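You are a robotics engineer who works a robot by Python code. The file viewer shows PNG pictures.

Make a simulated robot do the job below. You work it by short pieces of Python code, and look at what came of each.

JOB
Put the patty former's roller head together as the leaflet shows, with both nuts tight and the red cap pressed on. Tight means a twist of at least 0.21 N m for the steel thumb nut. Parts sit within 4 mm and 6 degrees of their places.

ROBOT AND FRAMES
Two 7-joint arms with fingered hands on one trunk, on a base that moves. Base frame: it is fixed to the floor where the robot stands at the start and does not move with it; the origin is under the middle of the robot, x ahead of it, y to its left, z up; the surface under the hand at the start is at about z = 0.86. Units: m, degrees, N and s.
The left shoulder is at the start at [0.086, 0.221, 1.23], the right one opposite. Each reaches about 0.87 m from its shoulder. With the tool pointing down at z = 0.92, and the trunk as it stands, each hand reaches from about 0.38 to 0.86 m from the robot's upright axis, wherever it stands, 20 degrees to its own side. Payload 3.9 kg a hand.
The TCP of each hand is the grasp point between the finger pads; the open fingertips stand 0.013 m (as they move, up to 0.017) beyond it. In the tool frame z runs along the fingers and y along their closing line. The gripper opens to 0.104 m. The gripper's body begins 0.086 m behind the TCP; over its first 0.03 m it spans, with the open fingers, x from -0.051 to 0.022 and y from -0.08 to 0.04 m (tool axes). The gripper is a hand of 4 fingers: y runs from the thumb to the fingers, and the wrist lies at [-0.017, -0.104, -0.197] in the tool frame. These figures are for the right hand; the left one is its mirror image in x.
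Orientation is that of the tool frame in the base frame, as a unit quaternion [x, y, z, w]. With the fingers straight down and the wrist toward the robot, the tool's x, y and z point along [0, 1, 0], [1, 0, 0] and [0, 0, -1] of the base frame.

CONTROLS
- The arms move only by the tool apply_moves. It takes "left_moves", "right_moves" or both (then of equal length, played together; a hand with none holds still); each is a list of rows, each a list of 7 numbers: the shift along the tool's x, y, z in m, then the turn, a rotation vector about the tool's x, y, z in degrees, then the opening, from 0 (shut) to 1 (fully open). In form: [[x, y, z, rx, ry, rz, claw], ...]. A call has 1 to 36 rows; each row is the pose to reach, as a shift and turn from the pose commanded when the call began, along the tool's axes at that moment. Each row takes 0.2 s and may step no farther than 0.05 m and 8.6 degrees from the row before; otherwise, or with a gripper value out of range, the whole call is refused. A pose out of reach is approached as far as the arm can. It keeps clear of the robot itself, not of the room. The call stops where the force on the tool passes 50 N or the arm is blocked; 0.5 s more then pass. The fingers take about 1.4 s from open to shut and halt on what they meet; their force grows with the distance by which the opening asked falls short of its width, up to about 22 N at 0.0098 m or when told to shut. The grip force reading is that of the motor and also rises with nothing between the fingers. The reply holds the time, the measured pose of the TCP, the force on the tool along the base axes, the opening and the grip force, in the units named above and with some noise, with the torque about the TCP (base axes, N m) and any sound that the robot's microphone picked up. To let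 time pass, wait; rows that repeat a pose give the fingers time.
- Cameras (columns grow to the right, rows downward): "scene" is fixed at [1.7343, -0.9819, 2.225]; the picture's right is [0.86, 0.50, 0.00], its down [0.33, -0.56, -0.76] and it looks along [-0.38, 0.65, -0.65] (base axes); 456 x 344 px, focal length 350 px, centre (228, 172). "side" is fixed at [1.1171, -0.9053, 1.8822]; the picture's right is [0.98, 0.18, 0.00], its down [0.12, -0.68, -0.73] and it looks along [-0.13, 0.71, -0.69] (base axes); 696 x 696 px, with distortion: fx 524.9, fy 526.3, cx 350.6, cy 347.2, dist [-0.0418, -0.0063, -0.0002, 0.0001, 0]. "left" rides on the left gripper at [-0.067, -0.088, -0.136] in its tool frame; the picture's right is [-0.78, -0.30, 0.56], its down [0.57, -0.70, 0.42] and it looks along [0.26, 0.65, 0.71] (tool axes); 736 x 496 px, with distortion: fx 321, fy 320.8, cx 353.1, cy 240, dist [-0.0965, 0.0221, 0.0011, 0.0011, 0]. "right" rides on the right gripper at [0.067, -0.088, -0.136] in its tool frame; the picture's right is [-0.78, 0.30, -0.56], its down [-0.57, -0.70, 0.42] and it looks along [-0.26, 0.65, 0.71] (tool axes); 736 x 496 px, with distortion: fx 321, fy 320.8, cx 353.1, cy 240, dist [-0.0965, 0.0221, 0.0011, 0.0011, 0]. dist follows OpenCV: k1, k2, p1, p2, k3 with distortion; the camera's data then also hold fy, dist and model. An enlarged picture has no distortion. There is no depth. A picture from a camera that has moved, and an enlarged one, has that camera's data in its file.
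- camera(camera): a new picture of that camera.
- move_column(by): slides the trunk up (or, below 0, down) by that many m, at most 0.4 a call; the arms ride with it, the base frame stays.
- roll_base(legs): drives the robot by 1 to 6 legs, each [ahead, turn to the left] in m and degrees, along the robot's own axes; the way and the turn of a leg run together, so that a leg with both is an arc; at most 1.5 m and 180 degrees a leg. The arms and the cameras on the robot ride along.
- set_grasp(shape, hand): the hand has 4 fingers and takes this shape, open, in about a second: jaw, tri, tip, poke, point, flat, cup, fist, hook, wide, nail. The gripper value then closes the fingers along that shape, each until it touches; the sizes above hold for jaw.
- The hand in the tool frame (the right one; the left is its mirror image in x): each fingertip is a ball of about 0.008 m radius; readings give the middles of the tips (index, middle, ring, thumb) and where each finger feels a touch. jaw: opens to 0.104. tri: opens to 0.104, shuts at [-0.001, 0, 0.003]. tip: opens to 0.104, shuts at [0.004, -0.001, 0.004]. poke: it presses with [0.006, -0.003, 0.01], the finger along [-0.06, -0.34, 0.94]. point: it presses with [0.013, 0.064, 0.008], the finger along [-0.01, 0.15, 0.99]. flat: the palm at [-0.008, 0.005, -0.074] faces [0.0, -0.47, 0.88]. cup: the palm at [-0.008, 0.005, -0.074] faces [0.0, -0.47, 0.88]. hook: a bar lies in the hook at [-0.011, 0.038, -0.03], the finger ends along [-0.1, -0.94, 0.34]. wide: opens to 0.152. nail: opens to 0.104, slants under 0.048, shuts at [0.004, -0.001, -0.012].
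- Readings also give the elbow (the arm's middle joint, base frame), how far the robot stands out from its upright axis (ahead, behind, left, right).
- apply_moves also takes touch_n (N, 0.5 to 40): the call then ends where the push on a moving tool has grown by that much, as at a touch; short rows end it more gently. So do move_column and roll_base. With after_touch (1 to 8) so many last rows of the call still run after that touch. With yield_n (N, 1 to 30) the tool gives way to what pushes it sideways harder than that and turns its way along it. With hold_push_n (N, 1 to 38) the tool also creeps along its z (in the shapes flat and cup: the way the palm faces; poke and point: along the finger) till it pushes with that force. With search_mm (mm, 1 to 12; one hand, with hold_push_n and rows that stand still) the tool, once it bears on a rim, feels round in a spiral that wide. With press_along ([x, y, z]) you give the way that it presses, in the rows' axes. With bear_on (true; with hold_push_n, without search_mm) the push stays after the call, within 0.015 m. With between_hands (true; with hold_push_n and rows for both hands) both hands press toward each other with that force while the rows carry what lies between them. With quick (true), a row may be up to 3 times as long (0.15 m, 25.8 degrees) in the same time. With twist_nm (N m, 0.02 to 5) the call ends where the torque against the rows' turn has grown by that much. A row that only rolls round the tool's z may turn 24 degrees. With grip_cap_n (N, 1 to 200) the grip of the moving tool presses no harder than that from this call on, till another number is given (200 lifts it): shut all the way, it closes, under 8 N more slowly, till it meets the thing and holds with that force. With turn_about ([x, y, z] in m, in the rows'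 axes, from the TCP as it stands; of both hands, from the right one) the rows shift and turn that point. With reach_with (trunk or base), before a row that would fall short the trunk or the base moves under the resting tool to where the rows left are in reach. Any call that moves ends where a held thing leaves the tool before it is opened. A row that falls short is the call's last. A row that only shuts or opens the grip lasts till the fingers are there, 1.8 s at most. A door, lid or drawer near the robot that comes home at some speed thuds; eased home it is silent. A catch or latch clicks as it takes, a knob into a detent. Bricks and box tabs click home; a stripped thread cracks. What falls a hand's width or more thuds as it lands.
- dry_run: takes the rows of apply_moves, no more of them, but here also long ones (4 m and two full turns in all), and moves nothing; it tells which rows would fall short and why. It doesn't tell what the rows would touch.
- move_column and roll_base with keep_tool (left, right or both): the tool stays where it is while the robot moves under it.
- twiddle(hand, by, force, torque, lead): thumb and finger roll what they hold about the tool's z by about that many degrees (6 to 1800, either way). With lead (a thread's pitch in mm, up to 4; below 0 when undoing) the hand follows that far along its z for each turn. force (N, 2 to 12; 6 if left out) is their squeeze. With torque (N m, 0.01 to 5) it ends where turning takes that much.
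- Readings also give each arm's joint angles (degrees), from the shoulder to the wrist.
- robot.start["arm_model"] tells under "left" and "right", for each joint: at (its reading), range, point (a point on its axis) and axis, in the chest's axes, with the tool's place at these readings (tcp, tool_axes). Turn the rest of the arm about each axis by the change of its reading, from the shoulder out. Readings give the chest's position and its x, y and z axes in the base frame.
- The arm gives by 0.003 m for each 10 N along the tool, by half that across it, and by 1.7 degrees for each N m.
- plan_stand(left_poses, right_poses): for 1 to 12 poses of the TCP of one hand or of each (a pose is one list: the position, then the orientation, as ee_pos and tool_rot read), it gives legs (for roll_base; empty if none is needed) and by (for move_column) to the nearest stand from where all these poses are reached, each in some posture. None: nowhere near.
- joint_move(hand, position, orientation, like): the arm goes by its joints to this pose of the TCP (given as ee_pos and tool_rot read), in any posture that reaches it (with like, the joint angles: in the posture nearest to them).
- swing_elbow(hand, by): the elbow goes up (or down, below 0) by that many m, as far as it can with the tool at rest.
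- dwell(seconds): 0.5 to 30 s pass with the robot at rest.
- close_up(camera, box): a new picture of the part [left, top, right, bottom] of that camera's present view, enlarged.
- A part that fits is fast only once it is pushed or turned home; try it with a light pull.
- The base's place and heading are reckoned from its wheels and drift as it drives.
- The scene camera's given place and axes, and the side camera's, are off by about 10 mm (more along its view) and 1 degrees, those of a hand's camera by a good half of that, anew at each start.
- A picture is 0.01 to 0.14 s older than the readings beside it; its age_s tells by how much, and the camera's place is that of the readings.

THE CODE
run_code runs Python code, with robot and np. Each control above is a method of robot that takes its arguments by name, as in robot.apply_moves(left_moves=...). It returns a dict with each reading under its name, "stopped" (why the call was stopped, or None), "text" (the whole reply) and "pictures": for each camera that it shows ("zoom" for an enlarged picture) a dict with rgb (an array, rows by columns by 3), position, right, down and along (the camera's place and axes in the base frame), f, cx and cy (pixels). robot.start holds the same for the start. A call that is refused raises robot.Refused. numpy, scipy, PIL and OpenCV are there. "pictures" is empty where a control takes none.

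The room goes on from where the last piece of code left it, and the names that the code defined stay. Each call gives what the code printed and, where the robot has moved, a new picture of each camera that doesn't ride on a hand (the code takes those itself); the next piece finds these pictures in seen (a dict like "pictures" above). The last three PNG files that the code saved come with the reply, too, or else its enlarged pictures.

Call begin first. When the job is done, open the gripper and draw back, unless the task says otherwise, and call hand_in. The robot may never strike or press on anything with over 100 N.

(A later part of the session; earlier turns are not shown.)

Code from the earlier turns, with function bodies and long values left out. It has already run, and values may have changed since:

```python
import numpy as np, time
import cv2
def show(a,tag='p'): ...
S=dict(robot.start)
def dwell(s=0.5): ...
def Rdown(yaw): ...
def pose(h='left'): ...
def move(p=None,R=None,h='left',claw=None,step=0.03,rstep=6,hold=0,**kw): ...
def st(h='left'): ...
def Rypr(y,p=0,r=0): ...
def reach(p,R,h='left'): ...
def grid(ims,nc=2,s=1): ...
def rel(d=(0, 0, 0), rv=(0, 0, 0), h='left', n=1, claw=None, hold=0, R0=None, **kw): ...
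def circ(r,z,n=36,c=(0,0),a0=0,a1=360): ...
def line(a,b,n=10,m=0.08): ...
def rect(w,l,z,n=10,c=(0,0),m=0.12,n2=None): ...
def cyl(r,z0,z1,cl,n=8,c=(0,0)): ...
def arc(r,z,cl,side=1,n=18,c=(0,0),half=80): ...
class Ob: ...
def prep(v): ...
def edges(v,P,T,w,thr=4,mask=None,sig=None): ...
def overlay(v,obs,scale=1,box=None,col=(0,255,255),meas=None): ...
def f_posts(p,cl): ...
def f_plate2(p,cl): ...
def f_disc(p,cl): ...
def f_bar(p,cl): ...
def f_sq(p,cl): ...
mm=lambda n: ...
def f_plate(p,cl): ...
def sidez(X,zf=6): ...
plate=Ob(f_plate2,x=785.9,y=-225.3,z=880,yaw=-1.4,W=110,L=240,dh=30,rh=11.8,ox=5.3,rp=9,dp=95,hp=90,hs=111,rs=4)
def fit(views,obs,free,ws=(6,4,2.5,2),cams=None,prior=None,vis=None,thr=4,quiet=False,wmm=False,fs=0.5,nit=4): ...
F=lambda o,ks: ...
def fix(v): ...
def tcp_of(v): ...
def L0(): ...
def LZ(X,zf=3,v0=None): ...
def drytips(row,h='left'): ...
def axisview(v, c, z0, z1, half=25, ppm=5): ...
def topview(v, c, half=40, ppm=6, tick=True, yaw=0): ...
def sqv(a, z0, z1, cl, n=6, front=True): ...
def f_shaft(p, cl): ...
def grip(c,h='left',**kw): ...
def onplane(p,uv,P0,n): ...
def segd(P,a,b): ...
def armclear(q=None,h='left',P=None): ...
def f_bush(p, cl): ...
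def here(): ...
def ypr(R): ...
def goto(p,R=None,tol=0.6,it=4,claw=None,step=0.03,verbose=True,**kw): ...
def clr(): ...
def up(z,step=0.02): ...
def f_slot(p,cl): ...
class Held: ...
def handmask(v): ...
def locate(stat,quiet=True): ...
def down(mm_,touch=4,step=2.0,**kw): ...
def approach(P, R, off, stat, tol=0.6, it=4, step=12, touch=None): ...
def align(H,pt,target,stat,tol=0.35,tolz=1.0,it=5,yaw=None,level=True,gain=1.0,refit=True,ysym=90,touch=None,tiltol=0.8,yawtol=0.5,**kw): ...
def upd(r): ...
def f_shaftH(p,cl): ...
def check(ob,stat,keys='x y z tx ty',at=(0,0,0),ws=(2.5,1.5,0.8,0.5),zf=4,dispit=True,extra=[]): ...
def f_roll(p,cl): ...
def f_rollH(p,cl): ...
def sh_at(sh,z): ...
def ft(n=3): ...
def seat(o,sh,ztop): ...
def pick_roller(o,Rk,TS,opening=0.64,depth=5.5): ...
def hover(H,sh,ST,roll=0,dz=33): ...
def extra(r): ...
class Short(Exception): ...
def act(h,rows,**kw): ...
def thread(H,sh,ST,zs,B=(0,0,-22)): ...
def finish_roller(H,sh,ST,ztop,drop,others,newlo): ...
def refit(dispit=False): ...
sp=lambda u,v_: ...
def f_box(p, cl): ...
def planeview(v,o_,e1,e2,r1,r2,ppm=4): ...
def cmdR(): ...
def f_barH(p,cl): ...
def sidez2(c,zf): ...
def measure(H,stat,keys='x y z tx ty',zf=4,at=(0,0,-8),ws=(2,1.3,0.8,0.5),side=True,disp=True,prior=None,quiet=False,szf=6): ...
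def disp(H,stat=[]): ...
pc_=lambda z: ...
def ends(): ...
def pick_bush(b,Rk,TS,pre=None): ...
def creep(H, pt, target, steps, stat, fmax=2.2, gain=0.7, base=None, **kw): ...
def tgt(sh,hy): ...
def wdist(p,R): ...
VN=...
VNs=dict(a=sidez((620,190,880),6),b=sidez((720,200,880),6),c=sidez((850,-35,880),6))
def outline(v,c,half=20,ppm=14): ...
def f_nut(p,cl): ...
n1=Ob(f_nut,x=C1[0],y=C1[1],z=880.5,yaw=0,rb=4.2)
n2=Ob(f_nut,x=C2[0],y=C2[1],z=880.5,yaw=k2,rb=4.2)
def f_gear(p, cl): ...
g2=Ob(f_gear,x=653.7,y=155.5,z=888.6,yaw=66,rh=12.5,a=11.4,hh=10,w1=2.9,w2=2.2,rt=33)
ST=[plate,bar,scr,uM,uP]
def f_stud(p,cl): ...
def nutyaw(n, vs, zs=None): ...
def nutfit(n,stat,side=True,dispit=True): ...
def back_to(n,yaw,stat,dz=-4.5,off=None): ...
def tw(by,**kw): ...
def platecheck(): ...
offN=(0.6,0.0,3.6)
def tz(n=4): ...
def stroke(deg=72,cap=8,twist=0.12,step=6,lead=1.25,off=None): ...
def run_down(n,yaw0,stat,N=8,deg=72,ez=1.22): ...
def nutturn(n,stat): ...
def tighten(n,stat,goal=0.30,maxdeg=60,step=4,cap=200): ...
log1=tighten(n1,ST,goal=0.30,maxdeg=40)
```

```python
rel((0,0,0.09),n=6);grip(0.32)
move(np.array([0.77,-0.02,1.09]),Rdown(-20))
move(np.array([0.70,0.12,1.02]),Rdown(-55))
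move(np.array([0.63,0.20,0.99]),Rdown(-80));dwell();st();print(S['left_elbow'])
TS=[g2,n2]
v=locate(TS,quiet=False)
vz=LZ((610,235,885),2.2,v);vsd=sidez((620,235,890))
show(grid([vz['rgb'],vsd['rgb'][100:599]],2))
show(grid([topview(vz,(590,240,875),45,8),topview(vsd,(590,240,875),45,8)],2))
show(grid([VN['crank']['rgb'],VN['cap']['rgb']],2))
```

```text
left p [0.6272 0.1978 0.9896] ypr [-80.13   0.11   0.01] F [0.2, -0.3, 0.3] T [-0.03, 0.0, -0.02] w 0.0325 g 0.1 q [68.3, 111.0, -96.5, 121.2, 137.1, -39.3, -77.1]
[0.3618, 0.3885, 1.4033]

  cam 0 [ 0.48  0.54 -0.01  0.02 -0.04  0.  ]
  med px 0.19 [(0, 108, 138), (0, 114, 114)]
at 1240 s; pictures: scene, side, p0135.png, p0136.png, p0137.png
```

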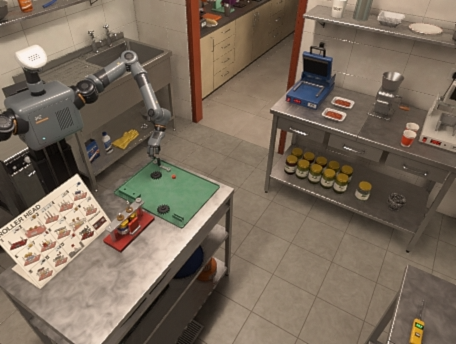

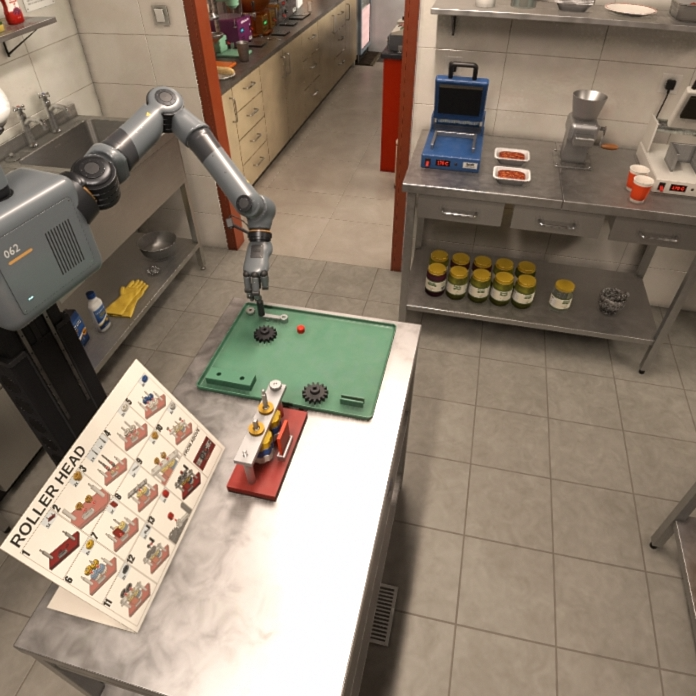

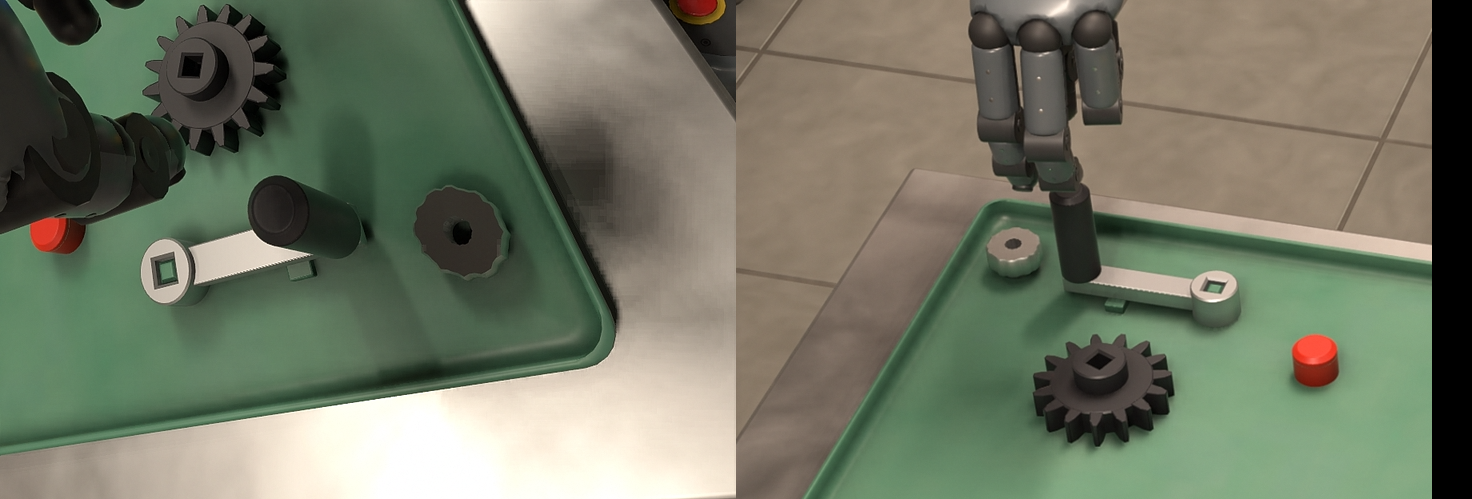

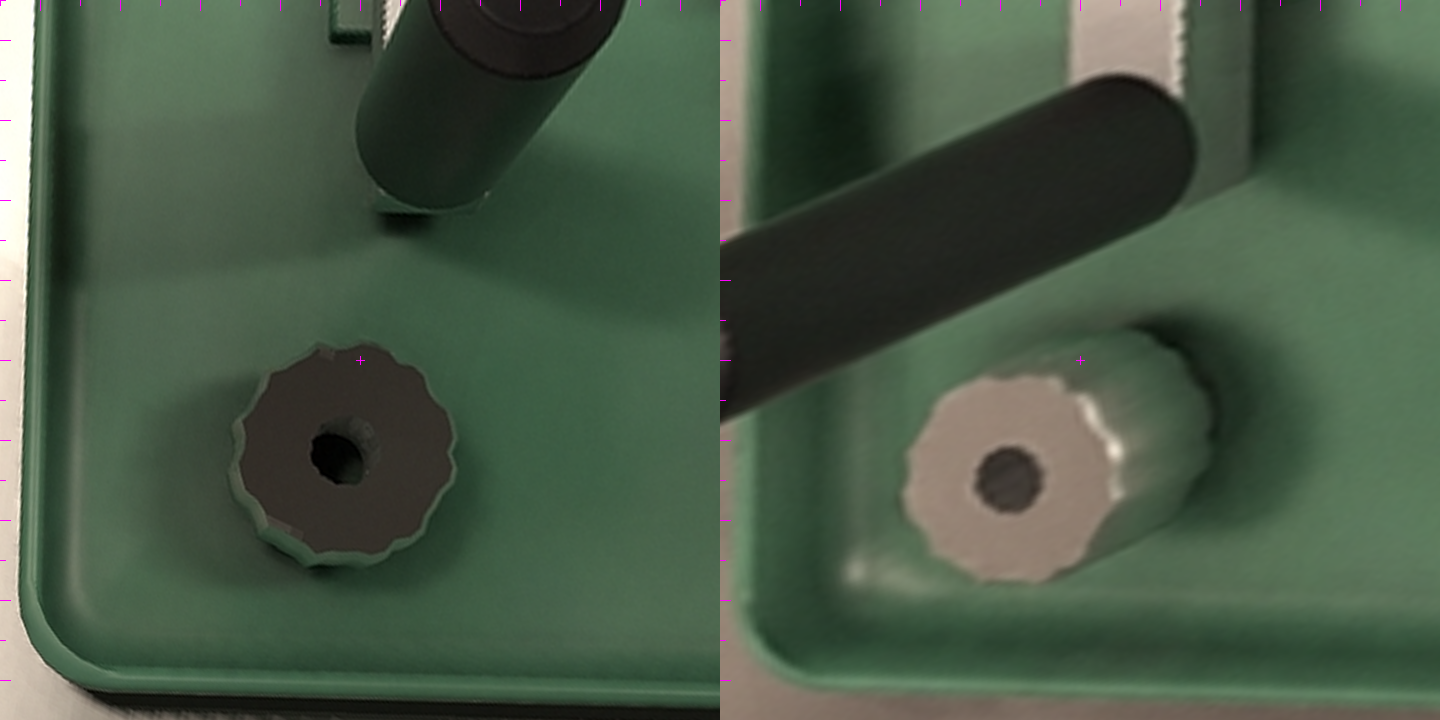

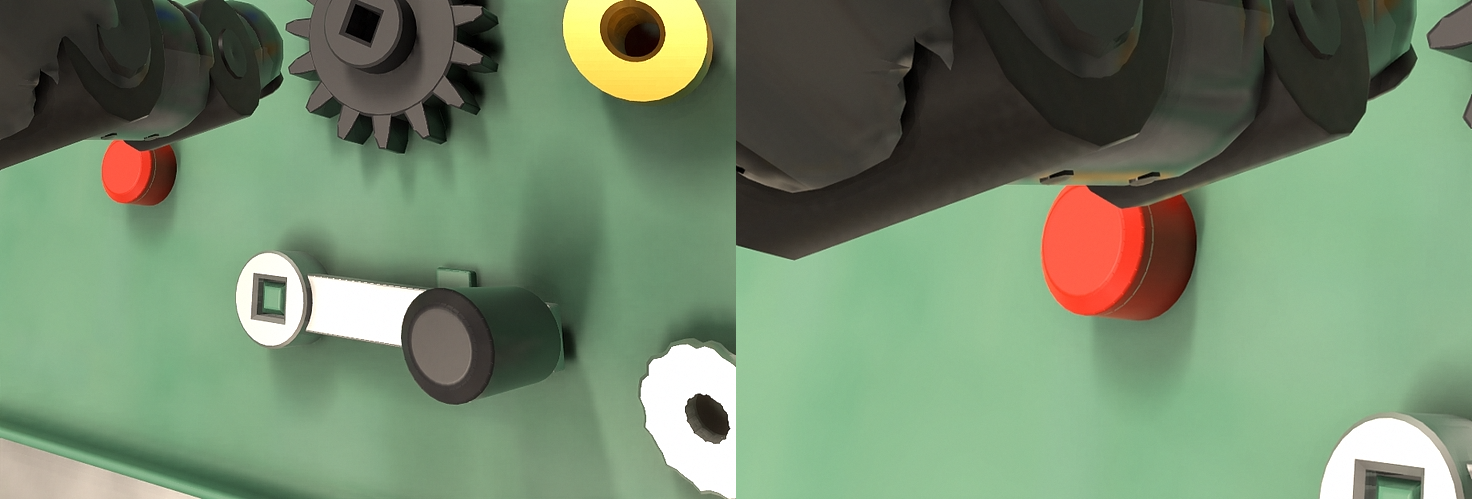

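```python
def f_crank(p,cl):
    # origin: top of the hub; the arm runs along +x
    L=[circ(p['rh'],0,28),rect(p['a'],p['a'],0,5,m=0.15),line((14,p['w'],-p['da']),(p['L']-12,p['w'],-p['da']),10),line((14,-p['w'],-p['da']),(p['L']-12,-p['w'],-p['da']),10)]
    if p.get('handle',1): L+=[cyl(p['rg'],2,p['hg']-5,cl,8,c=(p['L'],0)),circ(p['rt'],p['hg'],16,c=(p['L'],0))]
    return L
cr=Ob(f_crank,x=687.7,y=229.1,z=881.0,yaw=179.4,rh=11.2,a=11.4,w=6.8,da=3.5,L=70,rg=9.3,hg=49,rt=6.3)
vcz=LZ((660,230,885),3,v)
vs=[VN['crank'],vcz,vsd,VNs['b']]
fit(vs,[cr],F(cr,'x y z yaw hg da'),ws=(2,1.3,0.8),wmm=True,fs=0.7)
fit(vs,[cr],F(cr,'x y z yaw hg da rh a w L rg rt tx ty'),ws=(1,0.6,0.4),wmm=True,fs=0.7)
show(grid([overlay(vs[0],[cr]),overlay(vs[1],[cr]),overlay(vs[2],[cr],2,(250,230,618,479)),overlay(vs[3],[cr],2,(60,150,428,399))],2))
def f_cap(p,cl):
    return [circ(p['rt'],0,20),cyl(p['r'],-4,-p['h']+2,cl,5),arc(p['r'],-p['h'],cl,1,12,half=70)]
cap=Ob(f_cap,x=747.8,y=195.7,z=881,rt=8.6,r=11,h=16.3)
vs=[VN['cap'],VN['crank'],vsd,VNs['b']]
fit(vs,[cap],F(cap,'x y z rt r h'),ws=(1.5,1,0.6),wmm=True,fs=0.7)
show(grid([overlay(vs[0],[cap]),overlay(vs[2],[cap],4,(490,400,674,525))],2))
```

```text
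x=687.58(0.03) y=229.22(0.03) z=882.39(0.05) yaw=178.63(0.04) hg=47.93(0.13) da=4.23(0.09)
  med px 0.35 [(0, 72, 100), (1, 73, 100), (2, 84, 100), (3, 77, 100)]
x=687.59(0.04) y=229.23(0.03) z=882.38(0.05) yaw=178.74(0.05) hg=48.42(0.27) da=4.08(0.13) rh=11.16(0.03) a=11.41(0.07) w=6.90(0.05) L=70.04(0.11) rg=9.53(0.03) rt=6.42(0.03) tx=-0.22(0.08) ty=-0.09(0.15)
  med px 0.26 [(0, 76, 100), (1, 87, 100), (2, 82, 100), (3, 76, 100)]
x=748.31(0.04) y=195.89(0.03) z=881.65(0.07) rt=8.49(0.04) r=10.91(0.04) h=17.22(0.10)
  med px 0.23 [(0, 31, 42), (1, 29, 42), (2, 38, 42), (3, 37, 42)]
at 1240 s; pictures: p0138.png, p0139.png
```

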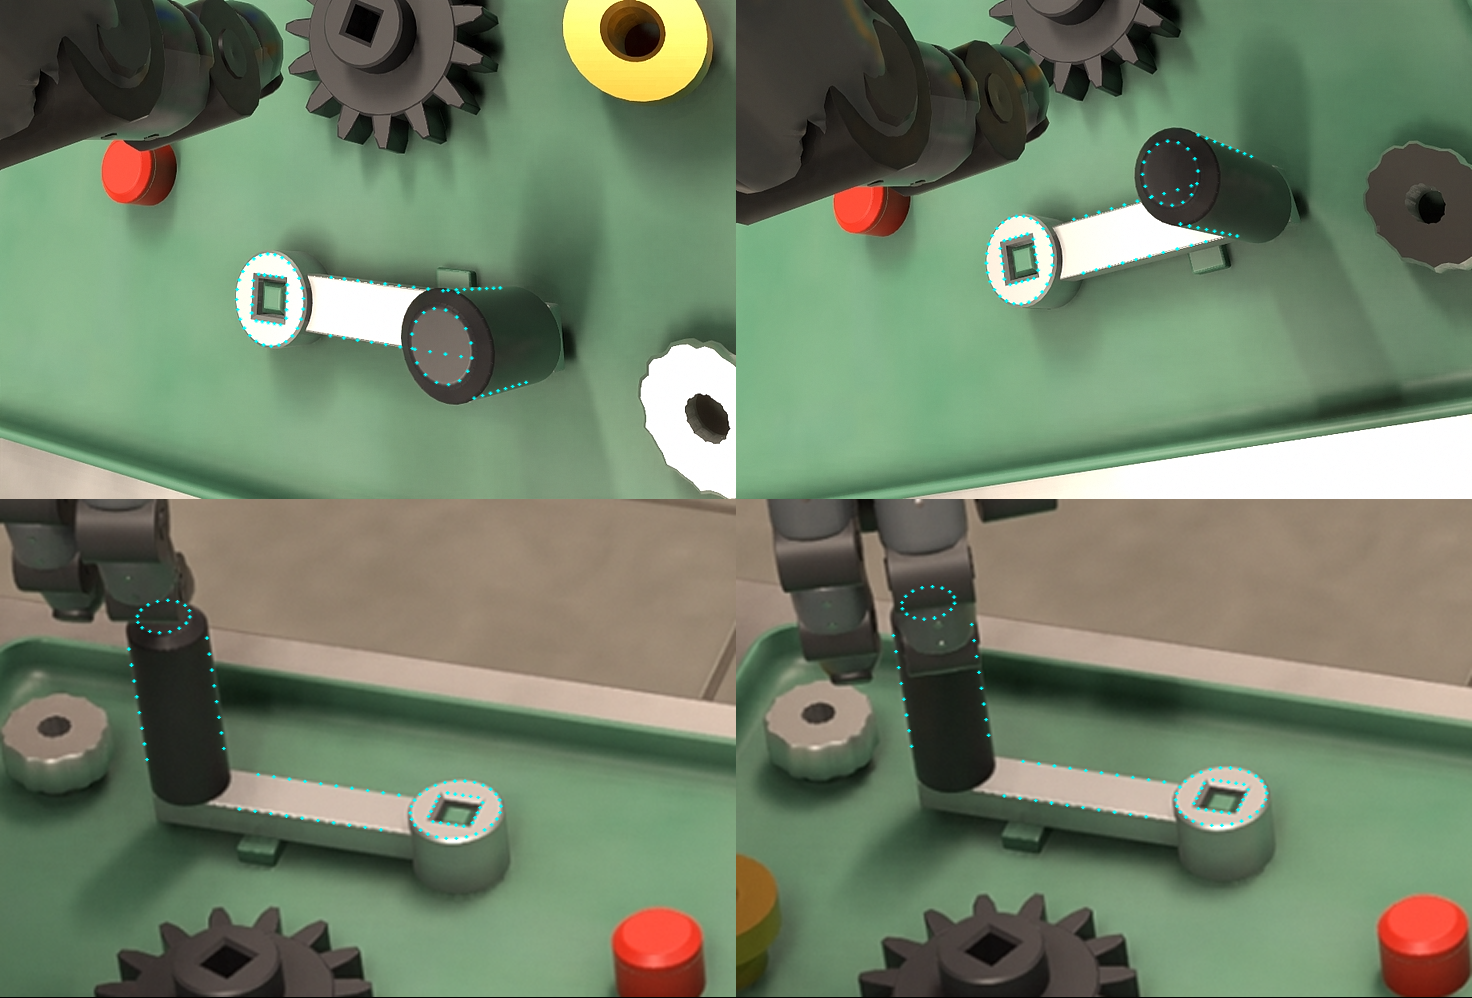

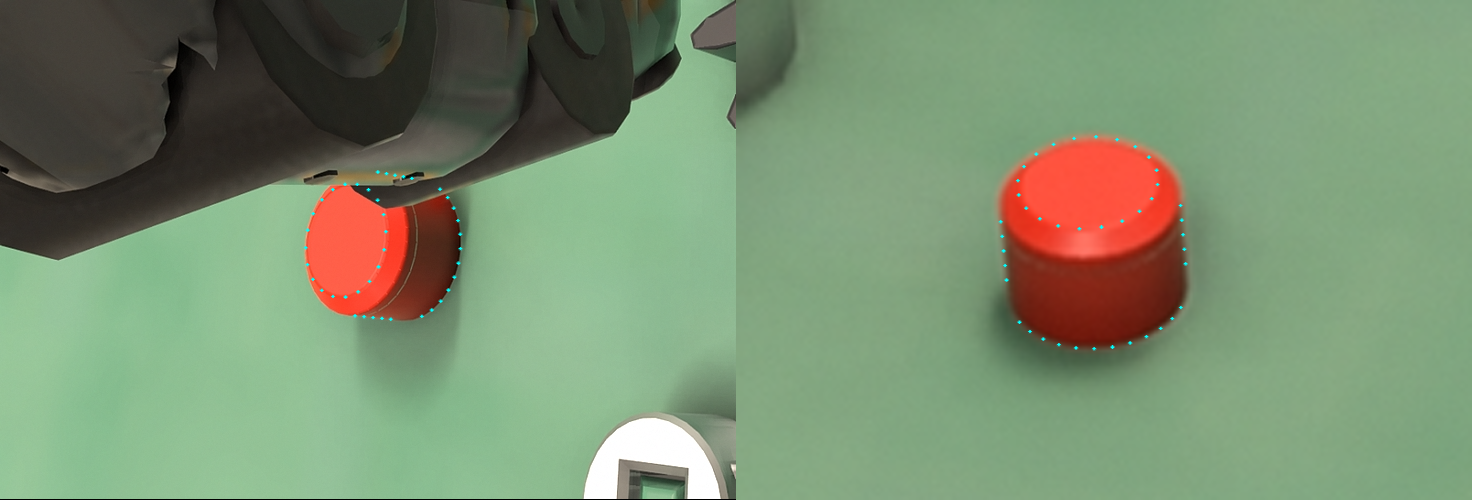

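```python
Rk=Rypr(-97,0,12);print(Rk.round(2))
for z in (0.96,0.92,0.88): print(wdist(np.array([0.578,0.242,z]),Rk),reach(np.array([0.578,0.242,z]),Rk))
grip(0.28)
move(np.array([0.60,0.235,0.975]),Rypr(-90,0,6))
move(np.array([0.577,0.242,0.955]),Rk);dwell();st()
TS=[g2,n2,cr]
offK=(1.0,-0.5,3.6)
approach(n2.w((0,0,30)),Rk,offK,TS,tol=1.0,it=3,step=8);st();print(S['left_fingertips'],S['left_elbow'])
v=locate(TS);show(grid([overlay(LZ((590,240,895),2.2,v),[n2,cr]),sidez((600,235,915))['rgb'][100:599]],2))
```

```text
[[ 0.97 -0.12  0.21]
 [-0.12 -0.99 -0.03]
 [ 0.21 -0.   -0.98]]
0.39090990417348603 (True, 'every row is in reach\nleft fingertips at the last pose, as now bent (base frame): [[0.568, 0.218, 0.954], [0.587, 0.217, 0.958], [0.598, 0.247, 1.019], [0.582, 0.267, 0.957]]')
0.4093120569982316 (True, 'every row is in reach\nleft fingertips at the last pose, as now bent (base frame): [[0.567, 0.218, 0.914], [0.587, 0.217, 0.918], [0.598, 0.247, 0.979], [0.582, 0.267, 0.917]]')
0.43065318625005344 (True, 'every row is in reach\nleft fingertips at the last pose, as now bent (base frame): [[0.567, 0.219, 0.874], [0.587, 0.217, 0.878], [0.597, 0.247, 0.939], [0.582, 0.267, 0.877]]')
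left p [0.5774 0.2412 0.9575] ypr [-96.46  -0.05  11.39] F [0.0, -0.4, 0.0] T [-0.02, 0.01, 0.0] w 0.0287 g 0.0 q [64.1, 116.9, -102.3, 122.0, 146.0, -39.2, -114.2]
approach err [-0.8  -0.19 -0.69] [-97.3   0.1  12. ] F [-0.43, 0.44, 0.43] n 3
left p [0.577  0.242  0.9151] ypr [-97.37   0.08  11.96] F [-0.3, 0.2, 0.8] T [-0.04, 0.02, -0.03] w 0.0287 g 0.0 q [61.2, 109.8, -105.0, 116.6, 150.6, -35.0, -122.3]
[[-0.0086, 0.0218, 0.0041], [0.0107, 0.022, 0.0041], [0.0293, -0.0082, -0.0548], [-0.0002, -0.0233, 0.003]] [0.3636, 0.3919, 1.3965]
at 1247 s; pictures: scene, side, p0140.png
```

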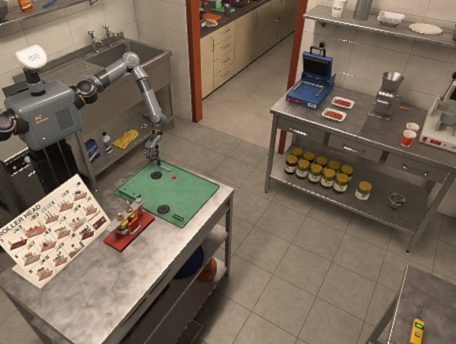

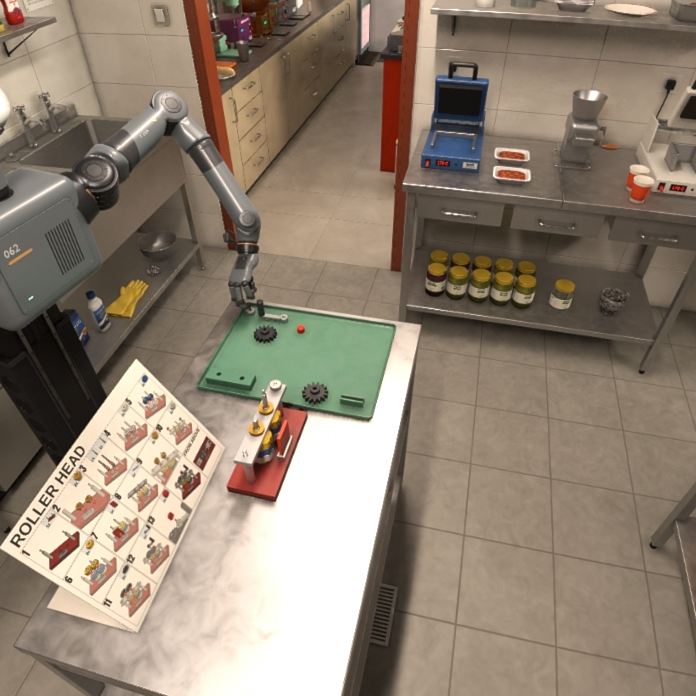

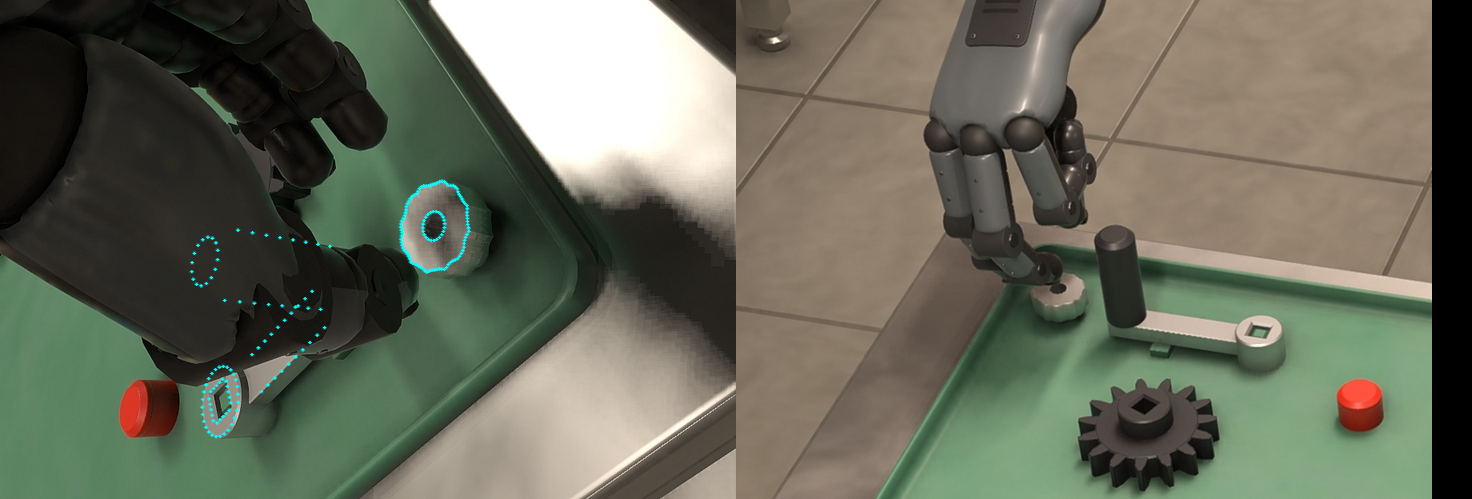

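```python
def moved(ob,keys='x y yaw',c=None,zf=6):
    o=ob.copy();vs=[sidez(ob.w((0,0,0)) if c is None else c,zf)];fit(vs,[o],F(o,keys),ws=(2,1.2,0.7),wmm=True,quiet=True)
    print('  shift',{k:round(float(o.p[k]-ob.p[k]),2) for k in keys.split()});return vs[0]
TS=[g2,n2,cr,cap]
v=locate(TS,quiet=False);print(tcp_of(v)[0],ypr(tcp_of(v)[1]));show(overlay(v,TS))
approach(n2.w((0,0,10)),Rk,offK,TS,tol=1.0,it=2,step=5,touch=3);st()
s_=moved(cr,c=(610,235,905))
v=locate(TS);show(grid([overlay(LZ((585,240,885),2.5,v),[n2,cr]),cv2.resize(s_['rgb'][170:503,100:590],None,fx=1.5,fy=1.5)],2))
```

```text
cam 0 [-0.27  0.02 -0.31  0.02  0.05  0.06]
  med px 0.20 [(0, 71, 114), (0, 29, 100), (0, 36, 42)]
[576.8711 242.3397 914.8539] [-97.2766   0.1182  11.9633]
approach err [-0.28 -0.23 -0.  ] [-96.8   0.1  11.9] F [-0.17, -0.38, -0.15] n 1
left p [0.5755 0.2423 0.894 ] ypr [-96.79   0.14  12.06] F [0.8, 0.4, -0.1] T [0.05, 0.0, -0.01] w 0.0287 g 0.0 q [63.8, 105.7, -110.6, 113.1, 154.6, -32.7, -126.8]
  shift {'x': -0.17, 'y': 0.14, 'yaw': -0.01}
at 1249 s; pictures: scene, side, p0141.png, p0142.png
```

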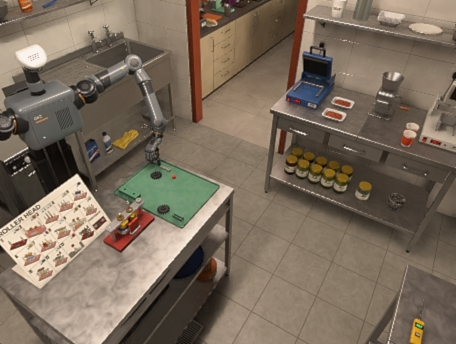

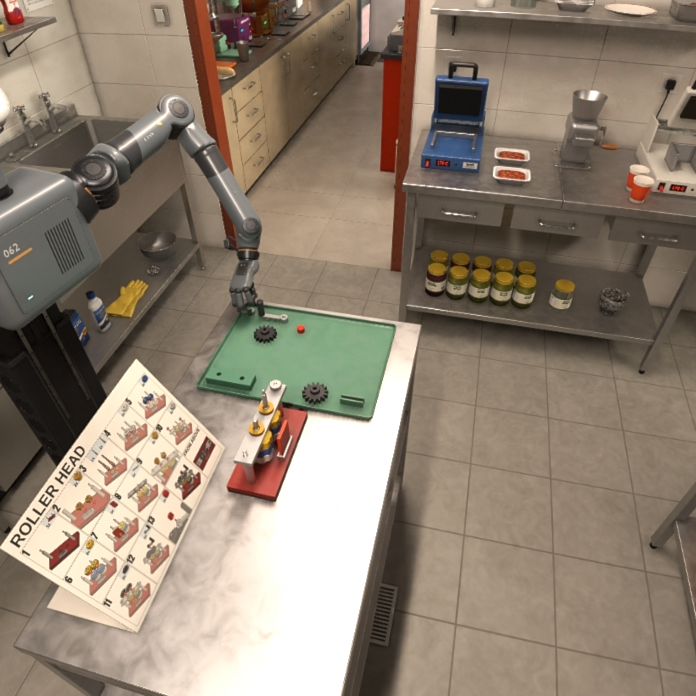

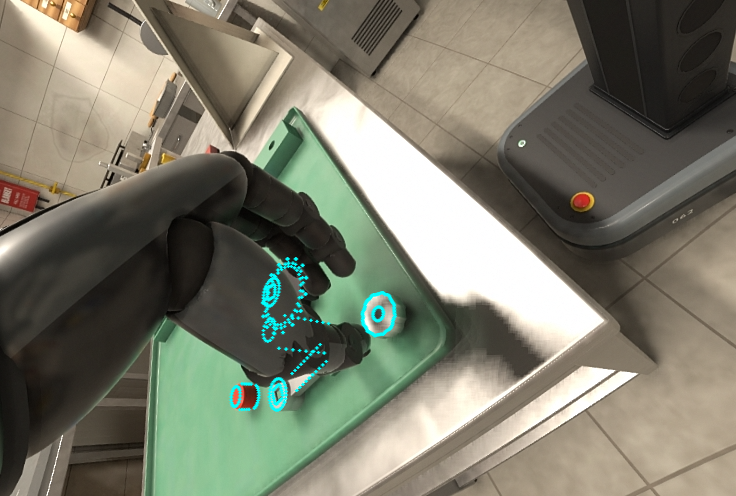

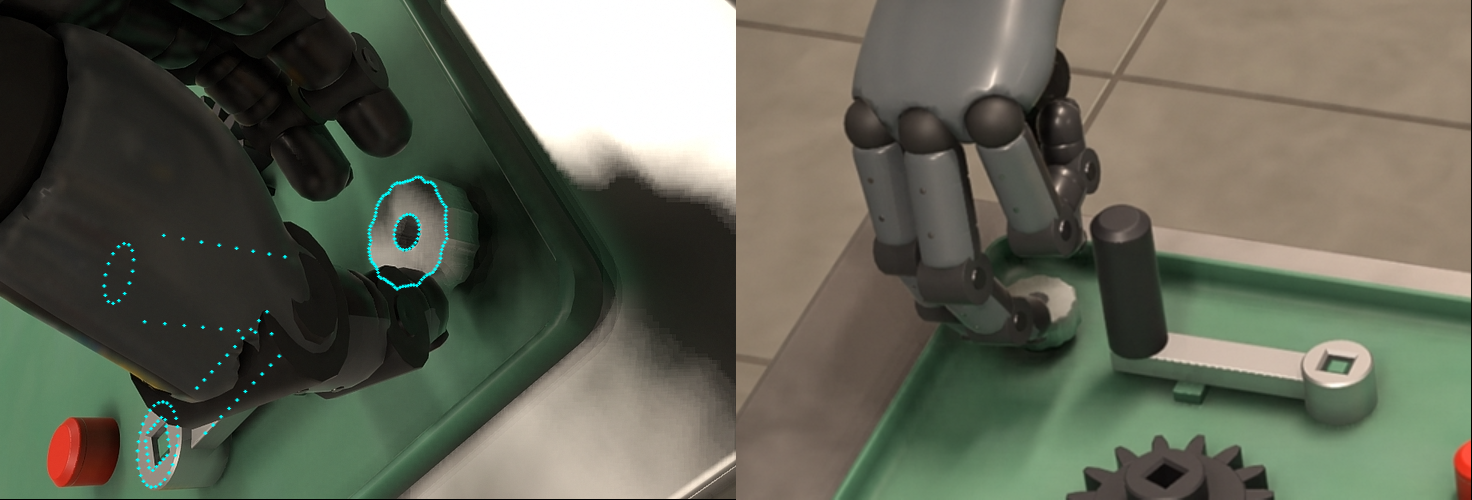

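```python
t,Rt=approach(n2.w((0,0,-3.6)),Rk,offK,TS,tol=0.9,it=2,step=4,touch=3);st()
s_=moved(cr,c=(610,235,905));H=Held(n2,t,Rt);print(H.d)
v=locate(TS);show(grid([overlay(LZ((585,240,885),2.5,v),[n2]),cv2.resize(s_['rgb'][170:503,100:590],None,fx=1.5,fy=1.5)],2))
if abs(t[2]-880.7)<1.5:
    grip(0.0,grip_cap_n=8);dwell();print(S['left_gripper_width'],S['left_grasp_force'],S.get('left_touch'),S['left_mean force'])
    rel((-0.0005,0,0.008),n=3);dwell();st()
    measure(H,[cr,cap],keys='x y z tx ty yaw',at=(0,0,-3),side=False);print(H.d,n2.p)
    s_=moved(cr,c=(610,235,905));show(s_['rgb'])
```

```text
approach err [-0.14 -0.58  0.42] [-96.8   0.1  12. ] F [0.0, -0.09, 0.04] n 2
left p [0.5761 0.242  0.8808] ypr [-96.79   0.14  12.06] F [-0.1, -0.2, 0.2] T [0.01, -0.01, 0.01] w 0.0287 g 0.1 q [61.9, 103.2, -110.3, 110.8, 157.3, -31.9, -129.8]
  shift {'x': -0.15, 'y': 0.13, 'yaw': -0.03}
[ 1.7675  0.0998 -0.3506]
0.0203 6.0 [[-0.0037, 0.0116, 0.0052], [0.007, 0.0124, 0.0029], None, [0.0001, -0.0135, 0.0028]] [-0.16, -0.07, 0.03]
left p [0.5754 0.2429 0.8872] ypr [-96.79   0.14  12.06] F [0.4, -0.1, -0.3] T [-0.03, 0.02, 0.04] w 0.02 g 8.2 q [62.5, 104.8, -110.1, 112.3, 155.8, -32.4, -128.3]
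x=577.11(0.28) y=243.63(0.36) z=888.40(0.39) tx=-0.07(0.28) ty=-1.84(0.24) yaw=-54.44(0.37)
  med px 0.16 [(0, 74, 114)]
    (moved in hand: mm [ 0.1 -0.7 -0. ] deg [ 0.3  1.8 -0.5] )
[ 1.9019 -0.5871 -0.3837] {'yaw': -54.4359555496567, 'tx': -0.0650434348223278, 'ty': -1.8402523916406475, 'x': 577.1073537561089, 'y': 243.63185880769396, 'z': 888.3961658820049, 'rb': 4.142011291112716}
  shift {'x': -0.16, 'y': 0.13, 'yaw': -0.04}
at 1254 s; pictures: scene, side, p0143.png, p0144.png, p0145.png
```

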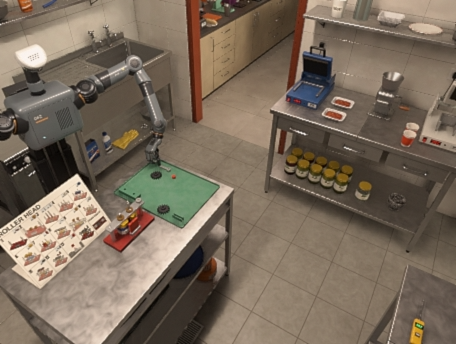

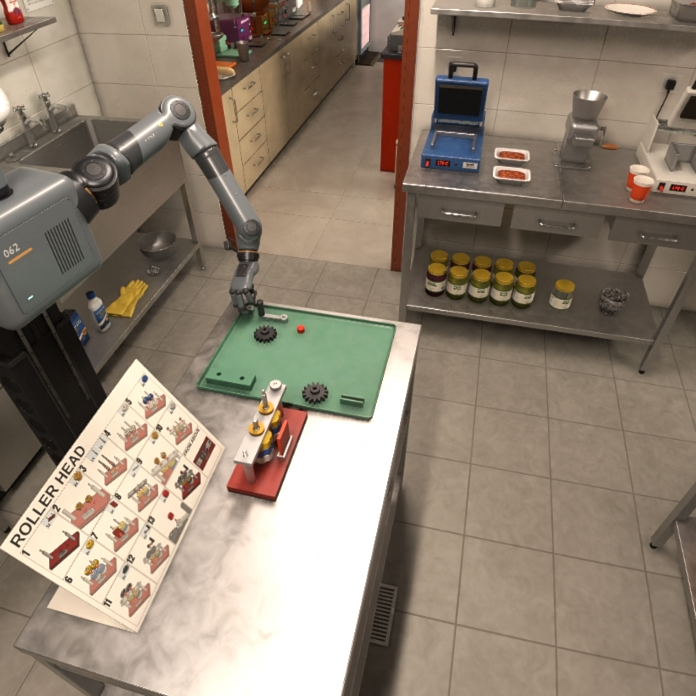

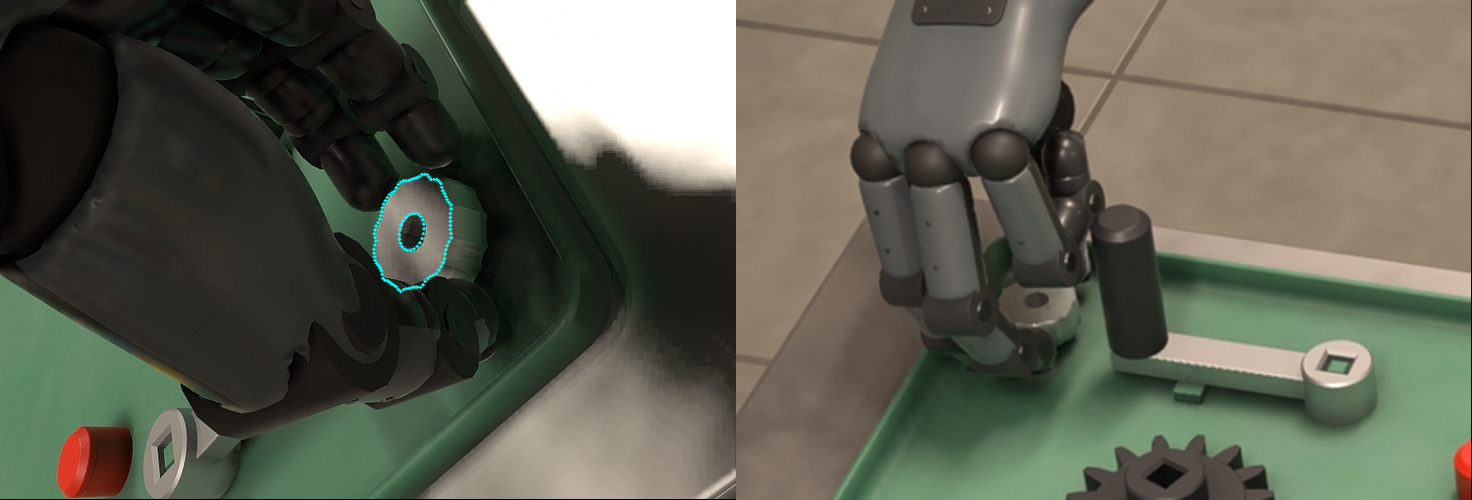

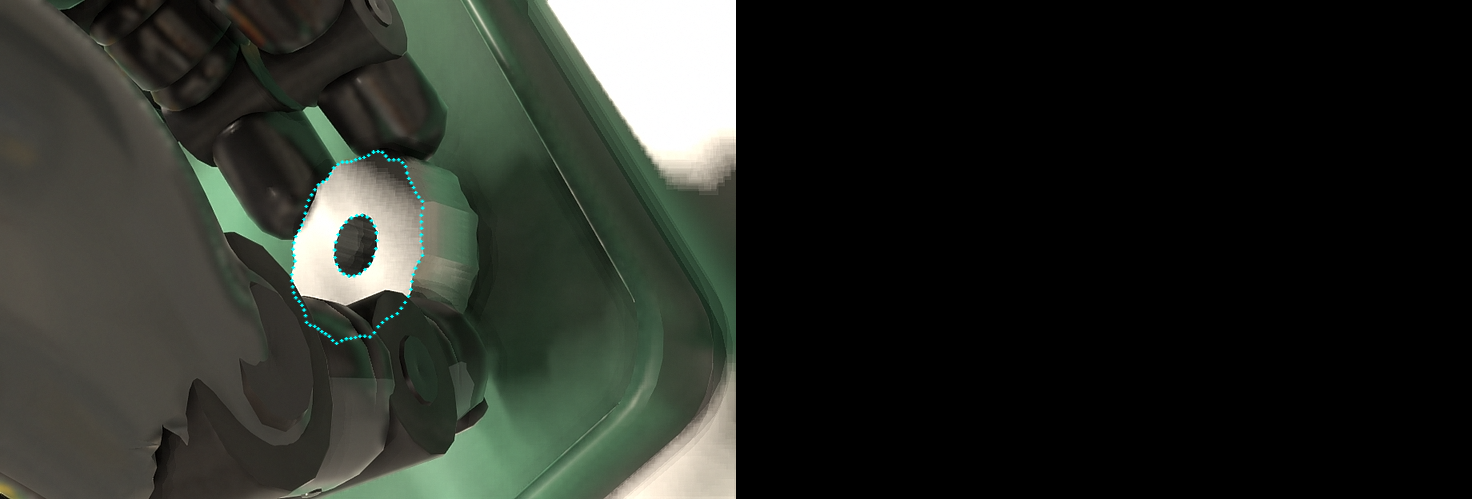

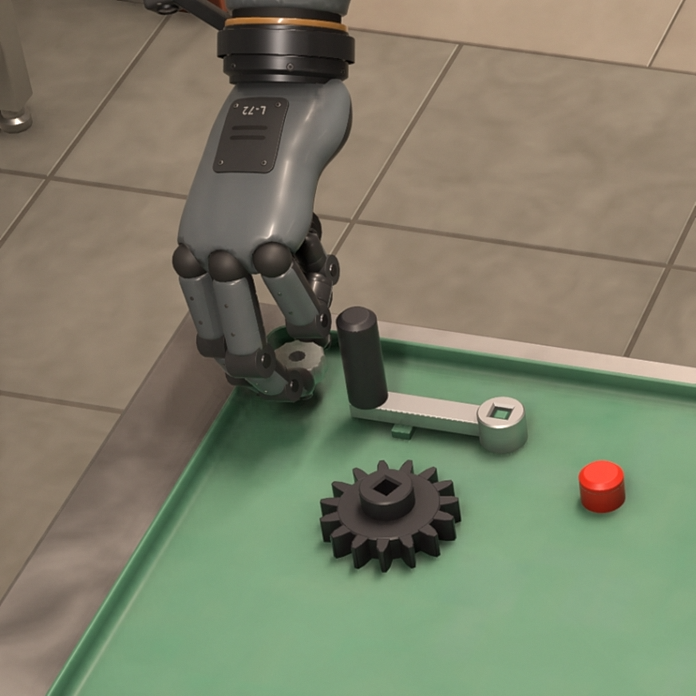

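```python
rel((-0.002,0,0.07),n=8);dwell()
move(np.array([0.64,0.17,0.965]),Rypr(-80,0,11))
move(np.array([0.69,0.08,0.94]),Rypr(-45,0,10.5))
move(np.array([0.69,0.08,0.905]),Rypr(-35,0,10.5));dwell();st();print(S['left_elbow'])
g1=Ob(f_gear,**{**g2.p,'x':849.7,'y':-34.9})
TS=[g2,cap,plate]
measure(H,TS,keys='x y z tx ty yaw',at=(0,0,-3));print(H.d,n2.p)
show(grid([overlay(H.v,TS),topview(sidez(g1.w((0,0,0))),g1.w((0,0,-12)),40,6)],2))
```

```text
left p [0.69   0.0808 0.9054] ypr [-34.97  -0.02  10.73] F [0.3, -0.6, 0.5] T [-0.01, -0.04, -0.02] w 0.0188 g 5.5 q [32.8, 83.3, -79.0, 122.5, 6.4, -36.9, 67.4]
[0.4272, 0.3741, 1.2808]
x=690.42(0.08) y=82.39(0.03) z=905.53(0.07) tx=2.41(0.29) ty=-2.12(0.18) yaw=8.58(0.35)
  med px 0.24 [(0, 68, 114), (1, 33, 114)]
    (moved in hand: mm [0.1 0.4 0.9] deg [-0.2  2.7 -1.2] )
[ 1.9707 -0.164   0.5518] {'yaw': 8.578217213759315, 'tx': 2.411167291445062, 'ty': -2.1237172984884447, 'x': 690.4191801940282, 'y': 82.38752198435874, 'z': 905.5298722174637, 'rb': 4.142011291112716}
at 1262 s; pictures: scene, side, p0146.png, p0147.png
```

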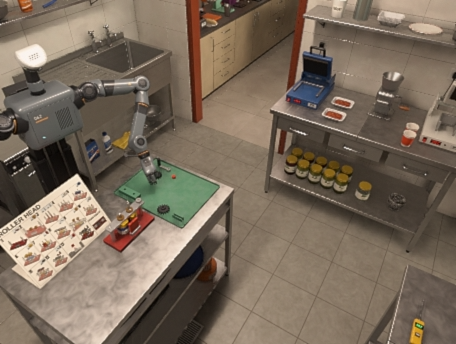

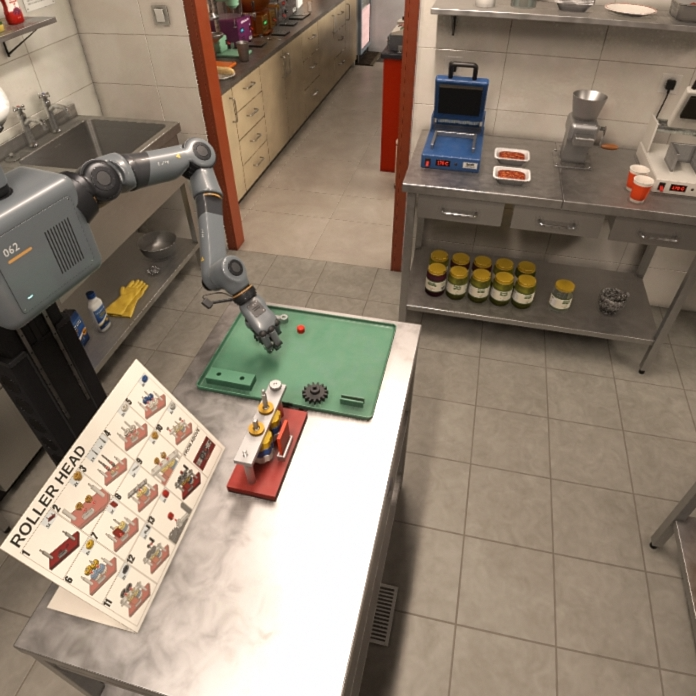

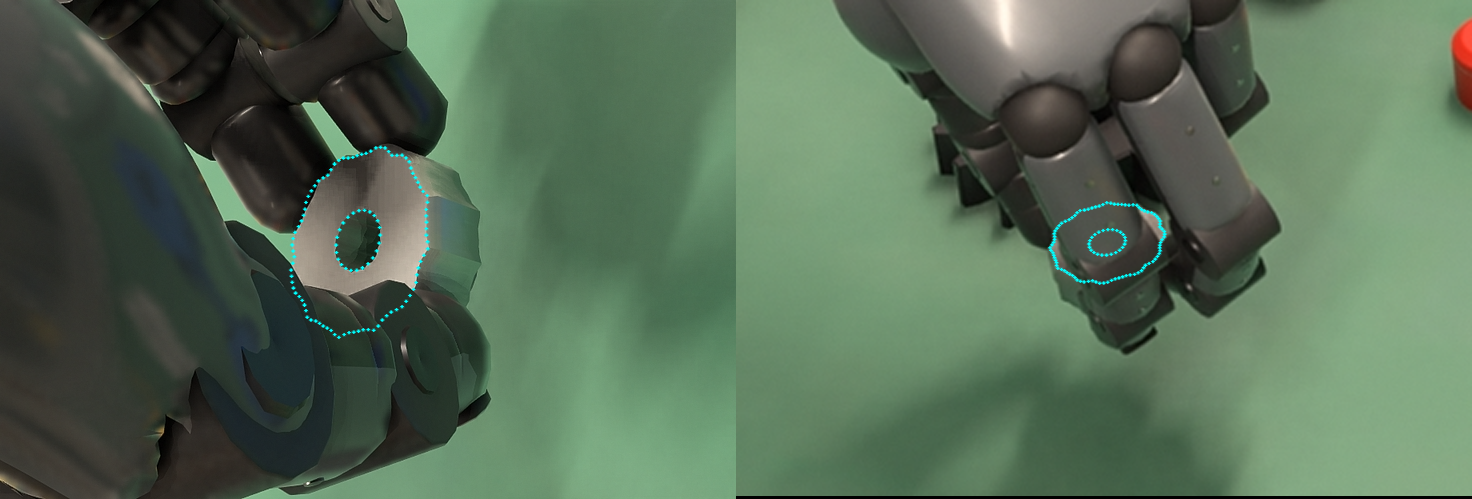

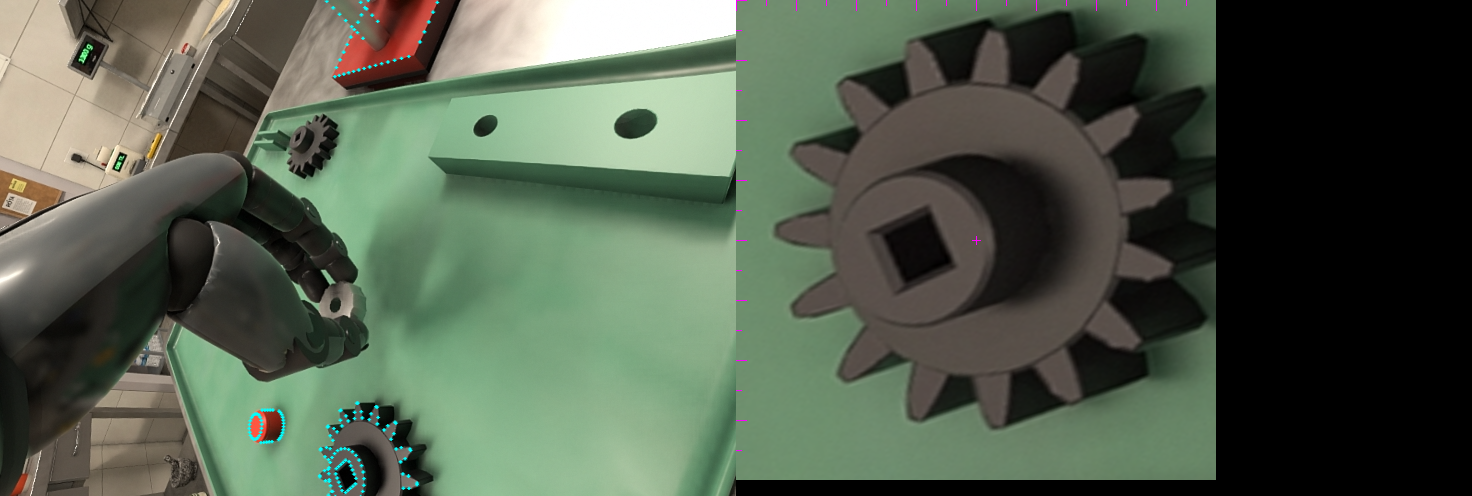

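```python
g1.p['yaw']=20.5
vs=[sidez(g1.w((0,0,0))),LZ(g1.w((0,0,-8)),5,H.v)]
fit(vs[:1],[g1],F(g1,'x y yaw'),ws=(1.5,1,0.6),wmm=True,fs=0.7);show(grid([overlay(vs[0],[g1],2,(164,224,532,473)),overlay(vs[1],[g1])],2))
TS=[g2,cap,g1,plate]
rel((0,0,0),(-2.4,2.1,0),n=2);dwell()
measure(H,TS,keys='x y z tx ty yaw',at=(0,0,-3),disp=False,side=False)
gap=n2.p['z']-880.6;print(gap)
rel((0,0,-(gap-3)/1000),n=4);dwell();r=down(5,touch=2.5,step=1);st()
grip(0.33);dwell();rel((0,0,0.025),n=3)
move(np.array([0.69,0.08,0.915]),Rdown(-25));dwell()
n2.p.update(tx=0,ty=0,z=880.7)
_=check(n2,TS,keys='x y yaw',ws=(3,2,1,0.6),dispit=False);_=nutfit(n2,TS)
```

```text
x=851.35(0.05) y=-34.63(0.05) yaw=18.37(0.11)
  med px 0.25 [(0, 124, 138)]
x=690.13(0.53) y=82.71(0.06) z=904.86(0.52) tx=-0.30(0.32) ty=0.40(0.31) yaw=8.39(0.38)
  med px 0.24 [(0, 67, 114)]
    (moved in hand: mm [-0.3 -0.4 -0.6] deg [ 0.1 -0.3  0.2] )
24.258637282502946
STOPPED: stopped in row 5 (left hand): the force on the tool changed by as much as was asked; the commanded pose now li
left p [0.6896 0.0832 0.8811] ypr [-34.95   0.34   7.29] F [0.3, -0.4, 0.9] T [0.0, 0.01, 0.0] w 0.0203 g 5.9 q [30.8, 80.9, -78.6, 117.5, 6.9, -31.6, 67.6]
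x=690.69(0.02) y=85.00(0.03) yaw=6.97(0.33)
  med px 0.33 [(0, 85, 114), (1, 74, 114)]
nut {'x': 690.76, 'y': 85.03, 'z': 880.52, 'yaw': 7.1} [(6, 17.88), (126, 17.01), (306, 16.68), (186, 16.63)] hand yaw [-24.8  -0.1  -0.1] tcp [689.4  80.2 915.5]
at 1271 s; pictures: scene, side, p0148.png, p0149.png
```

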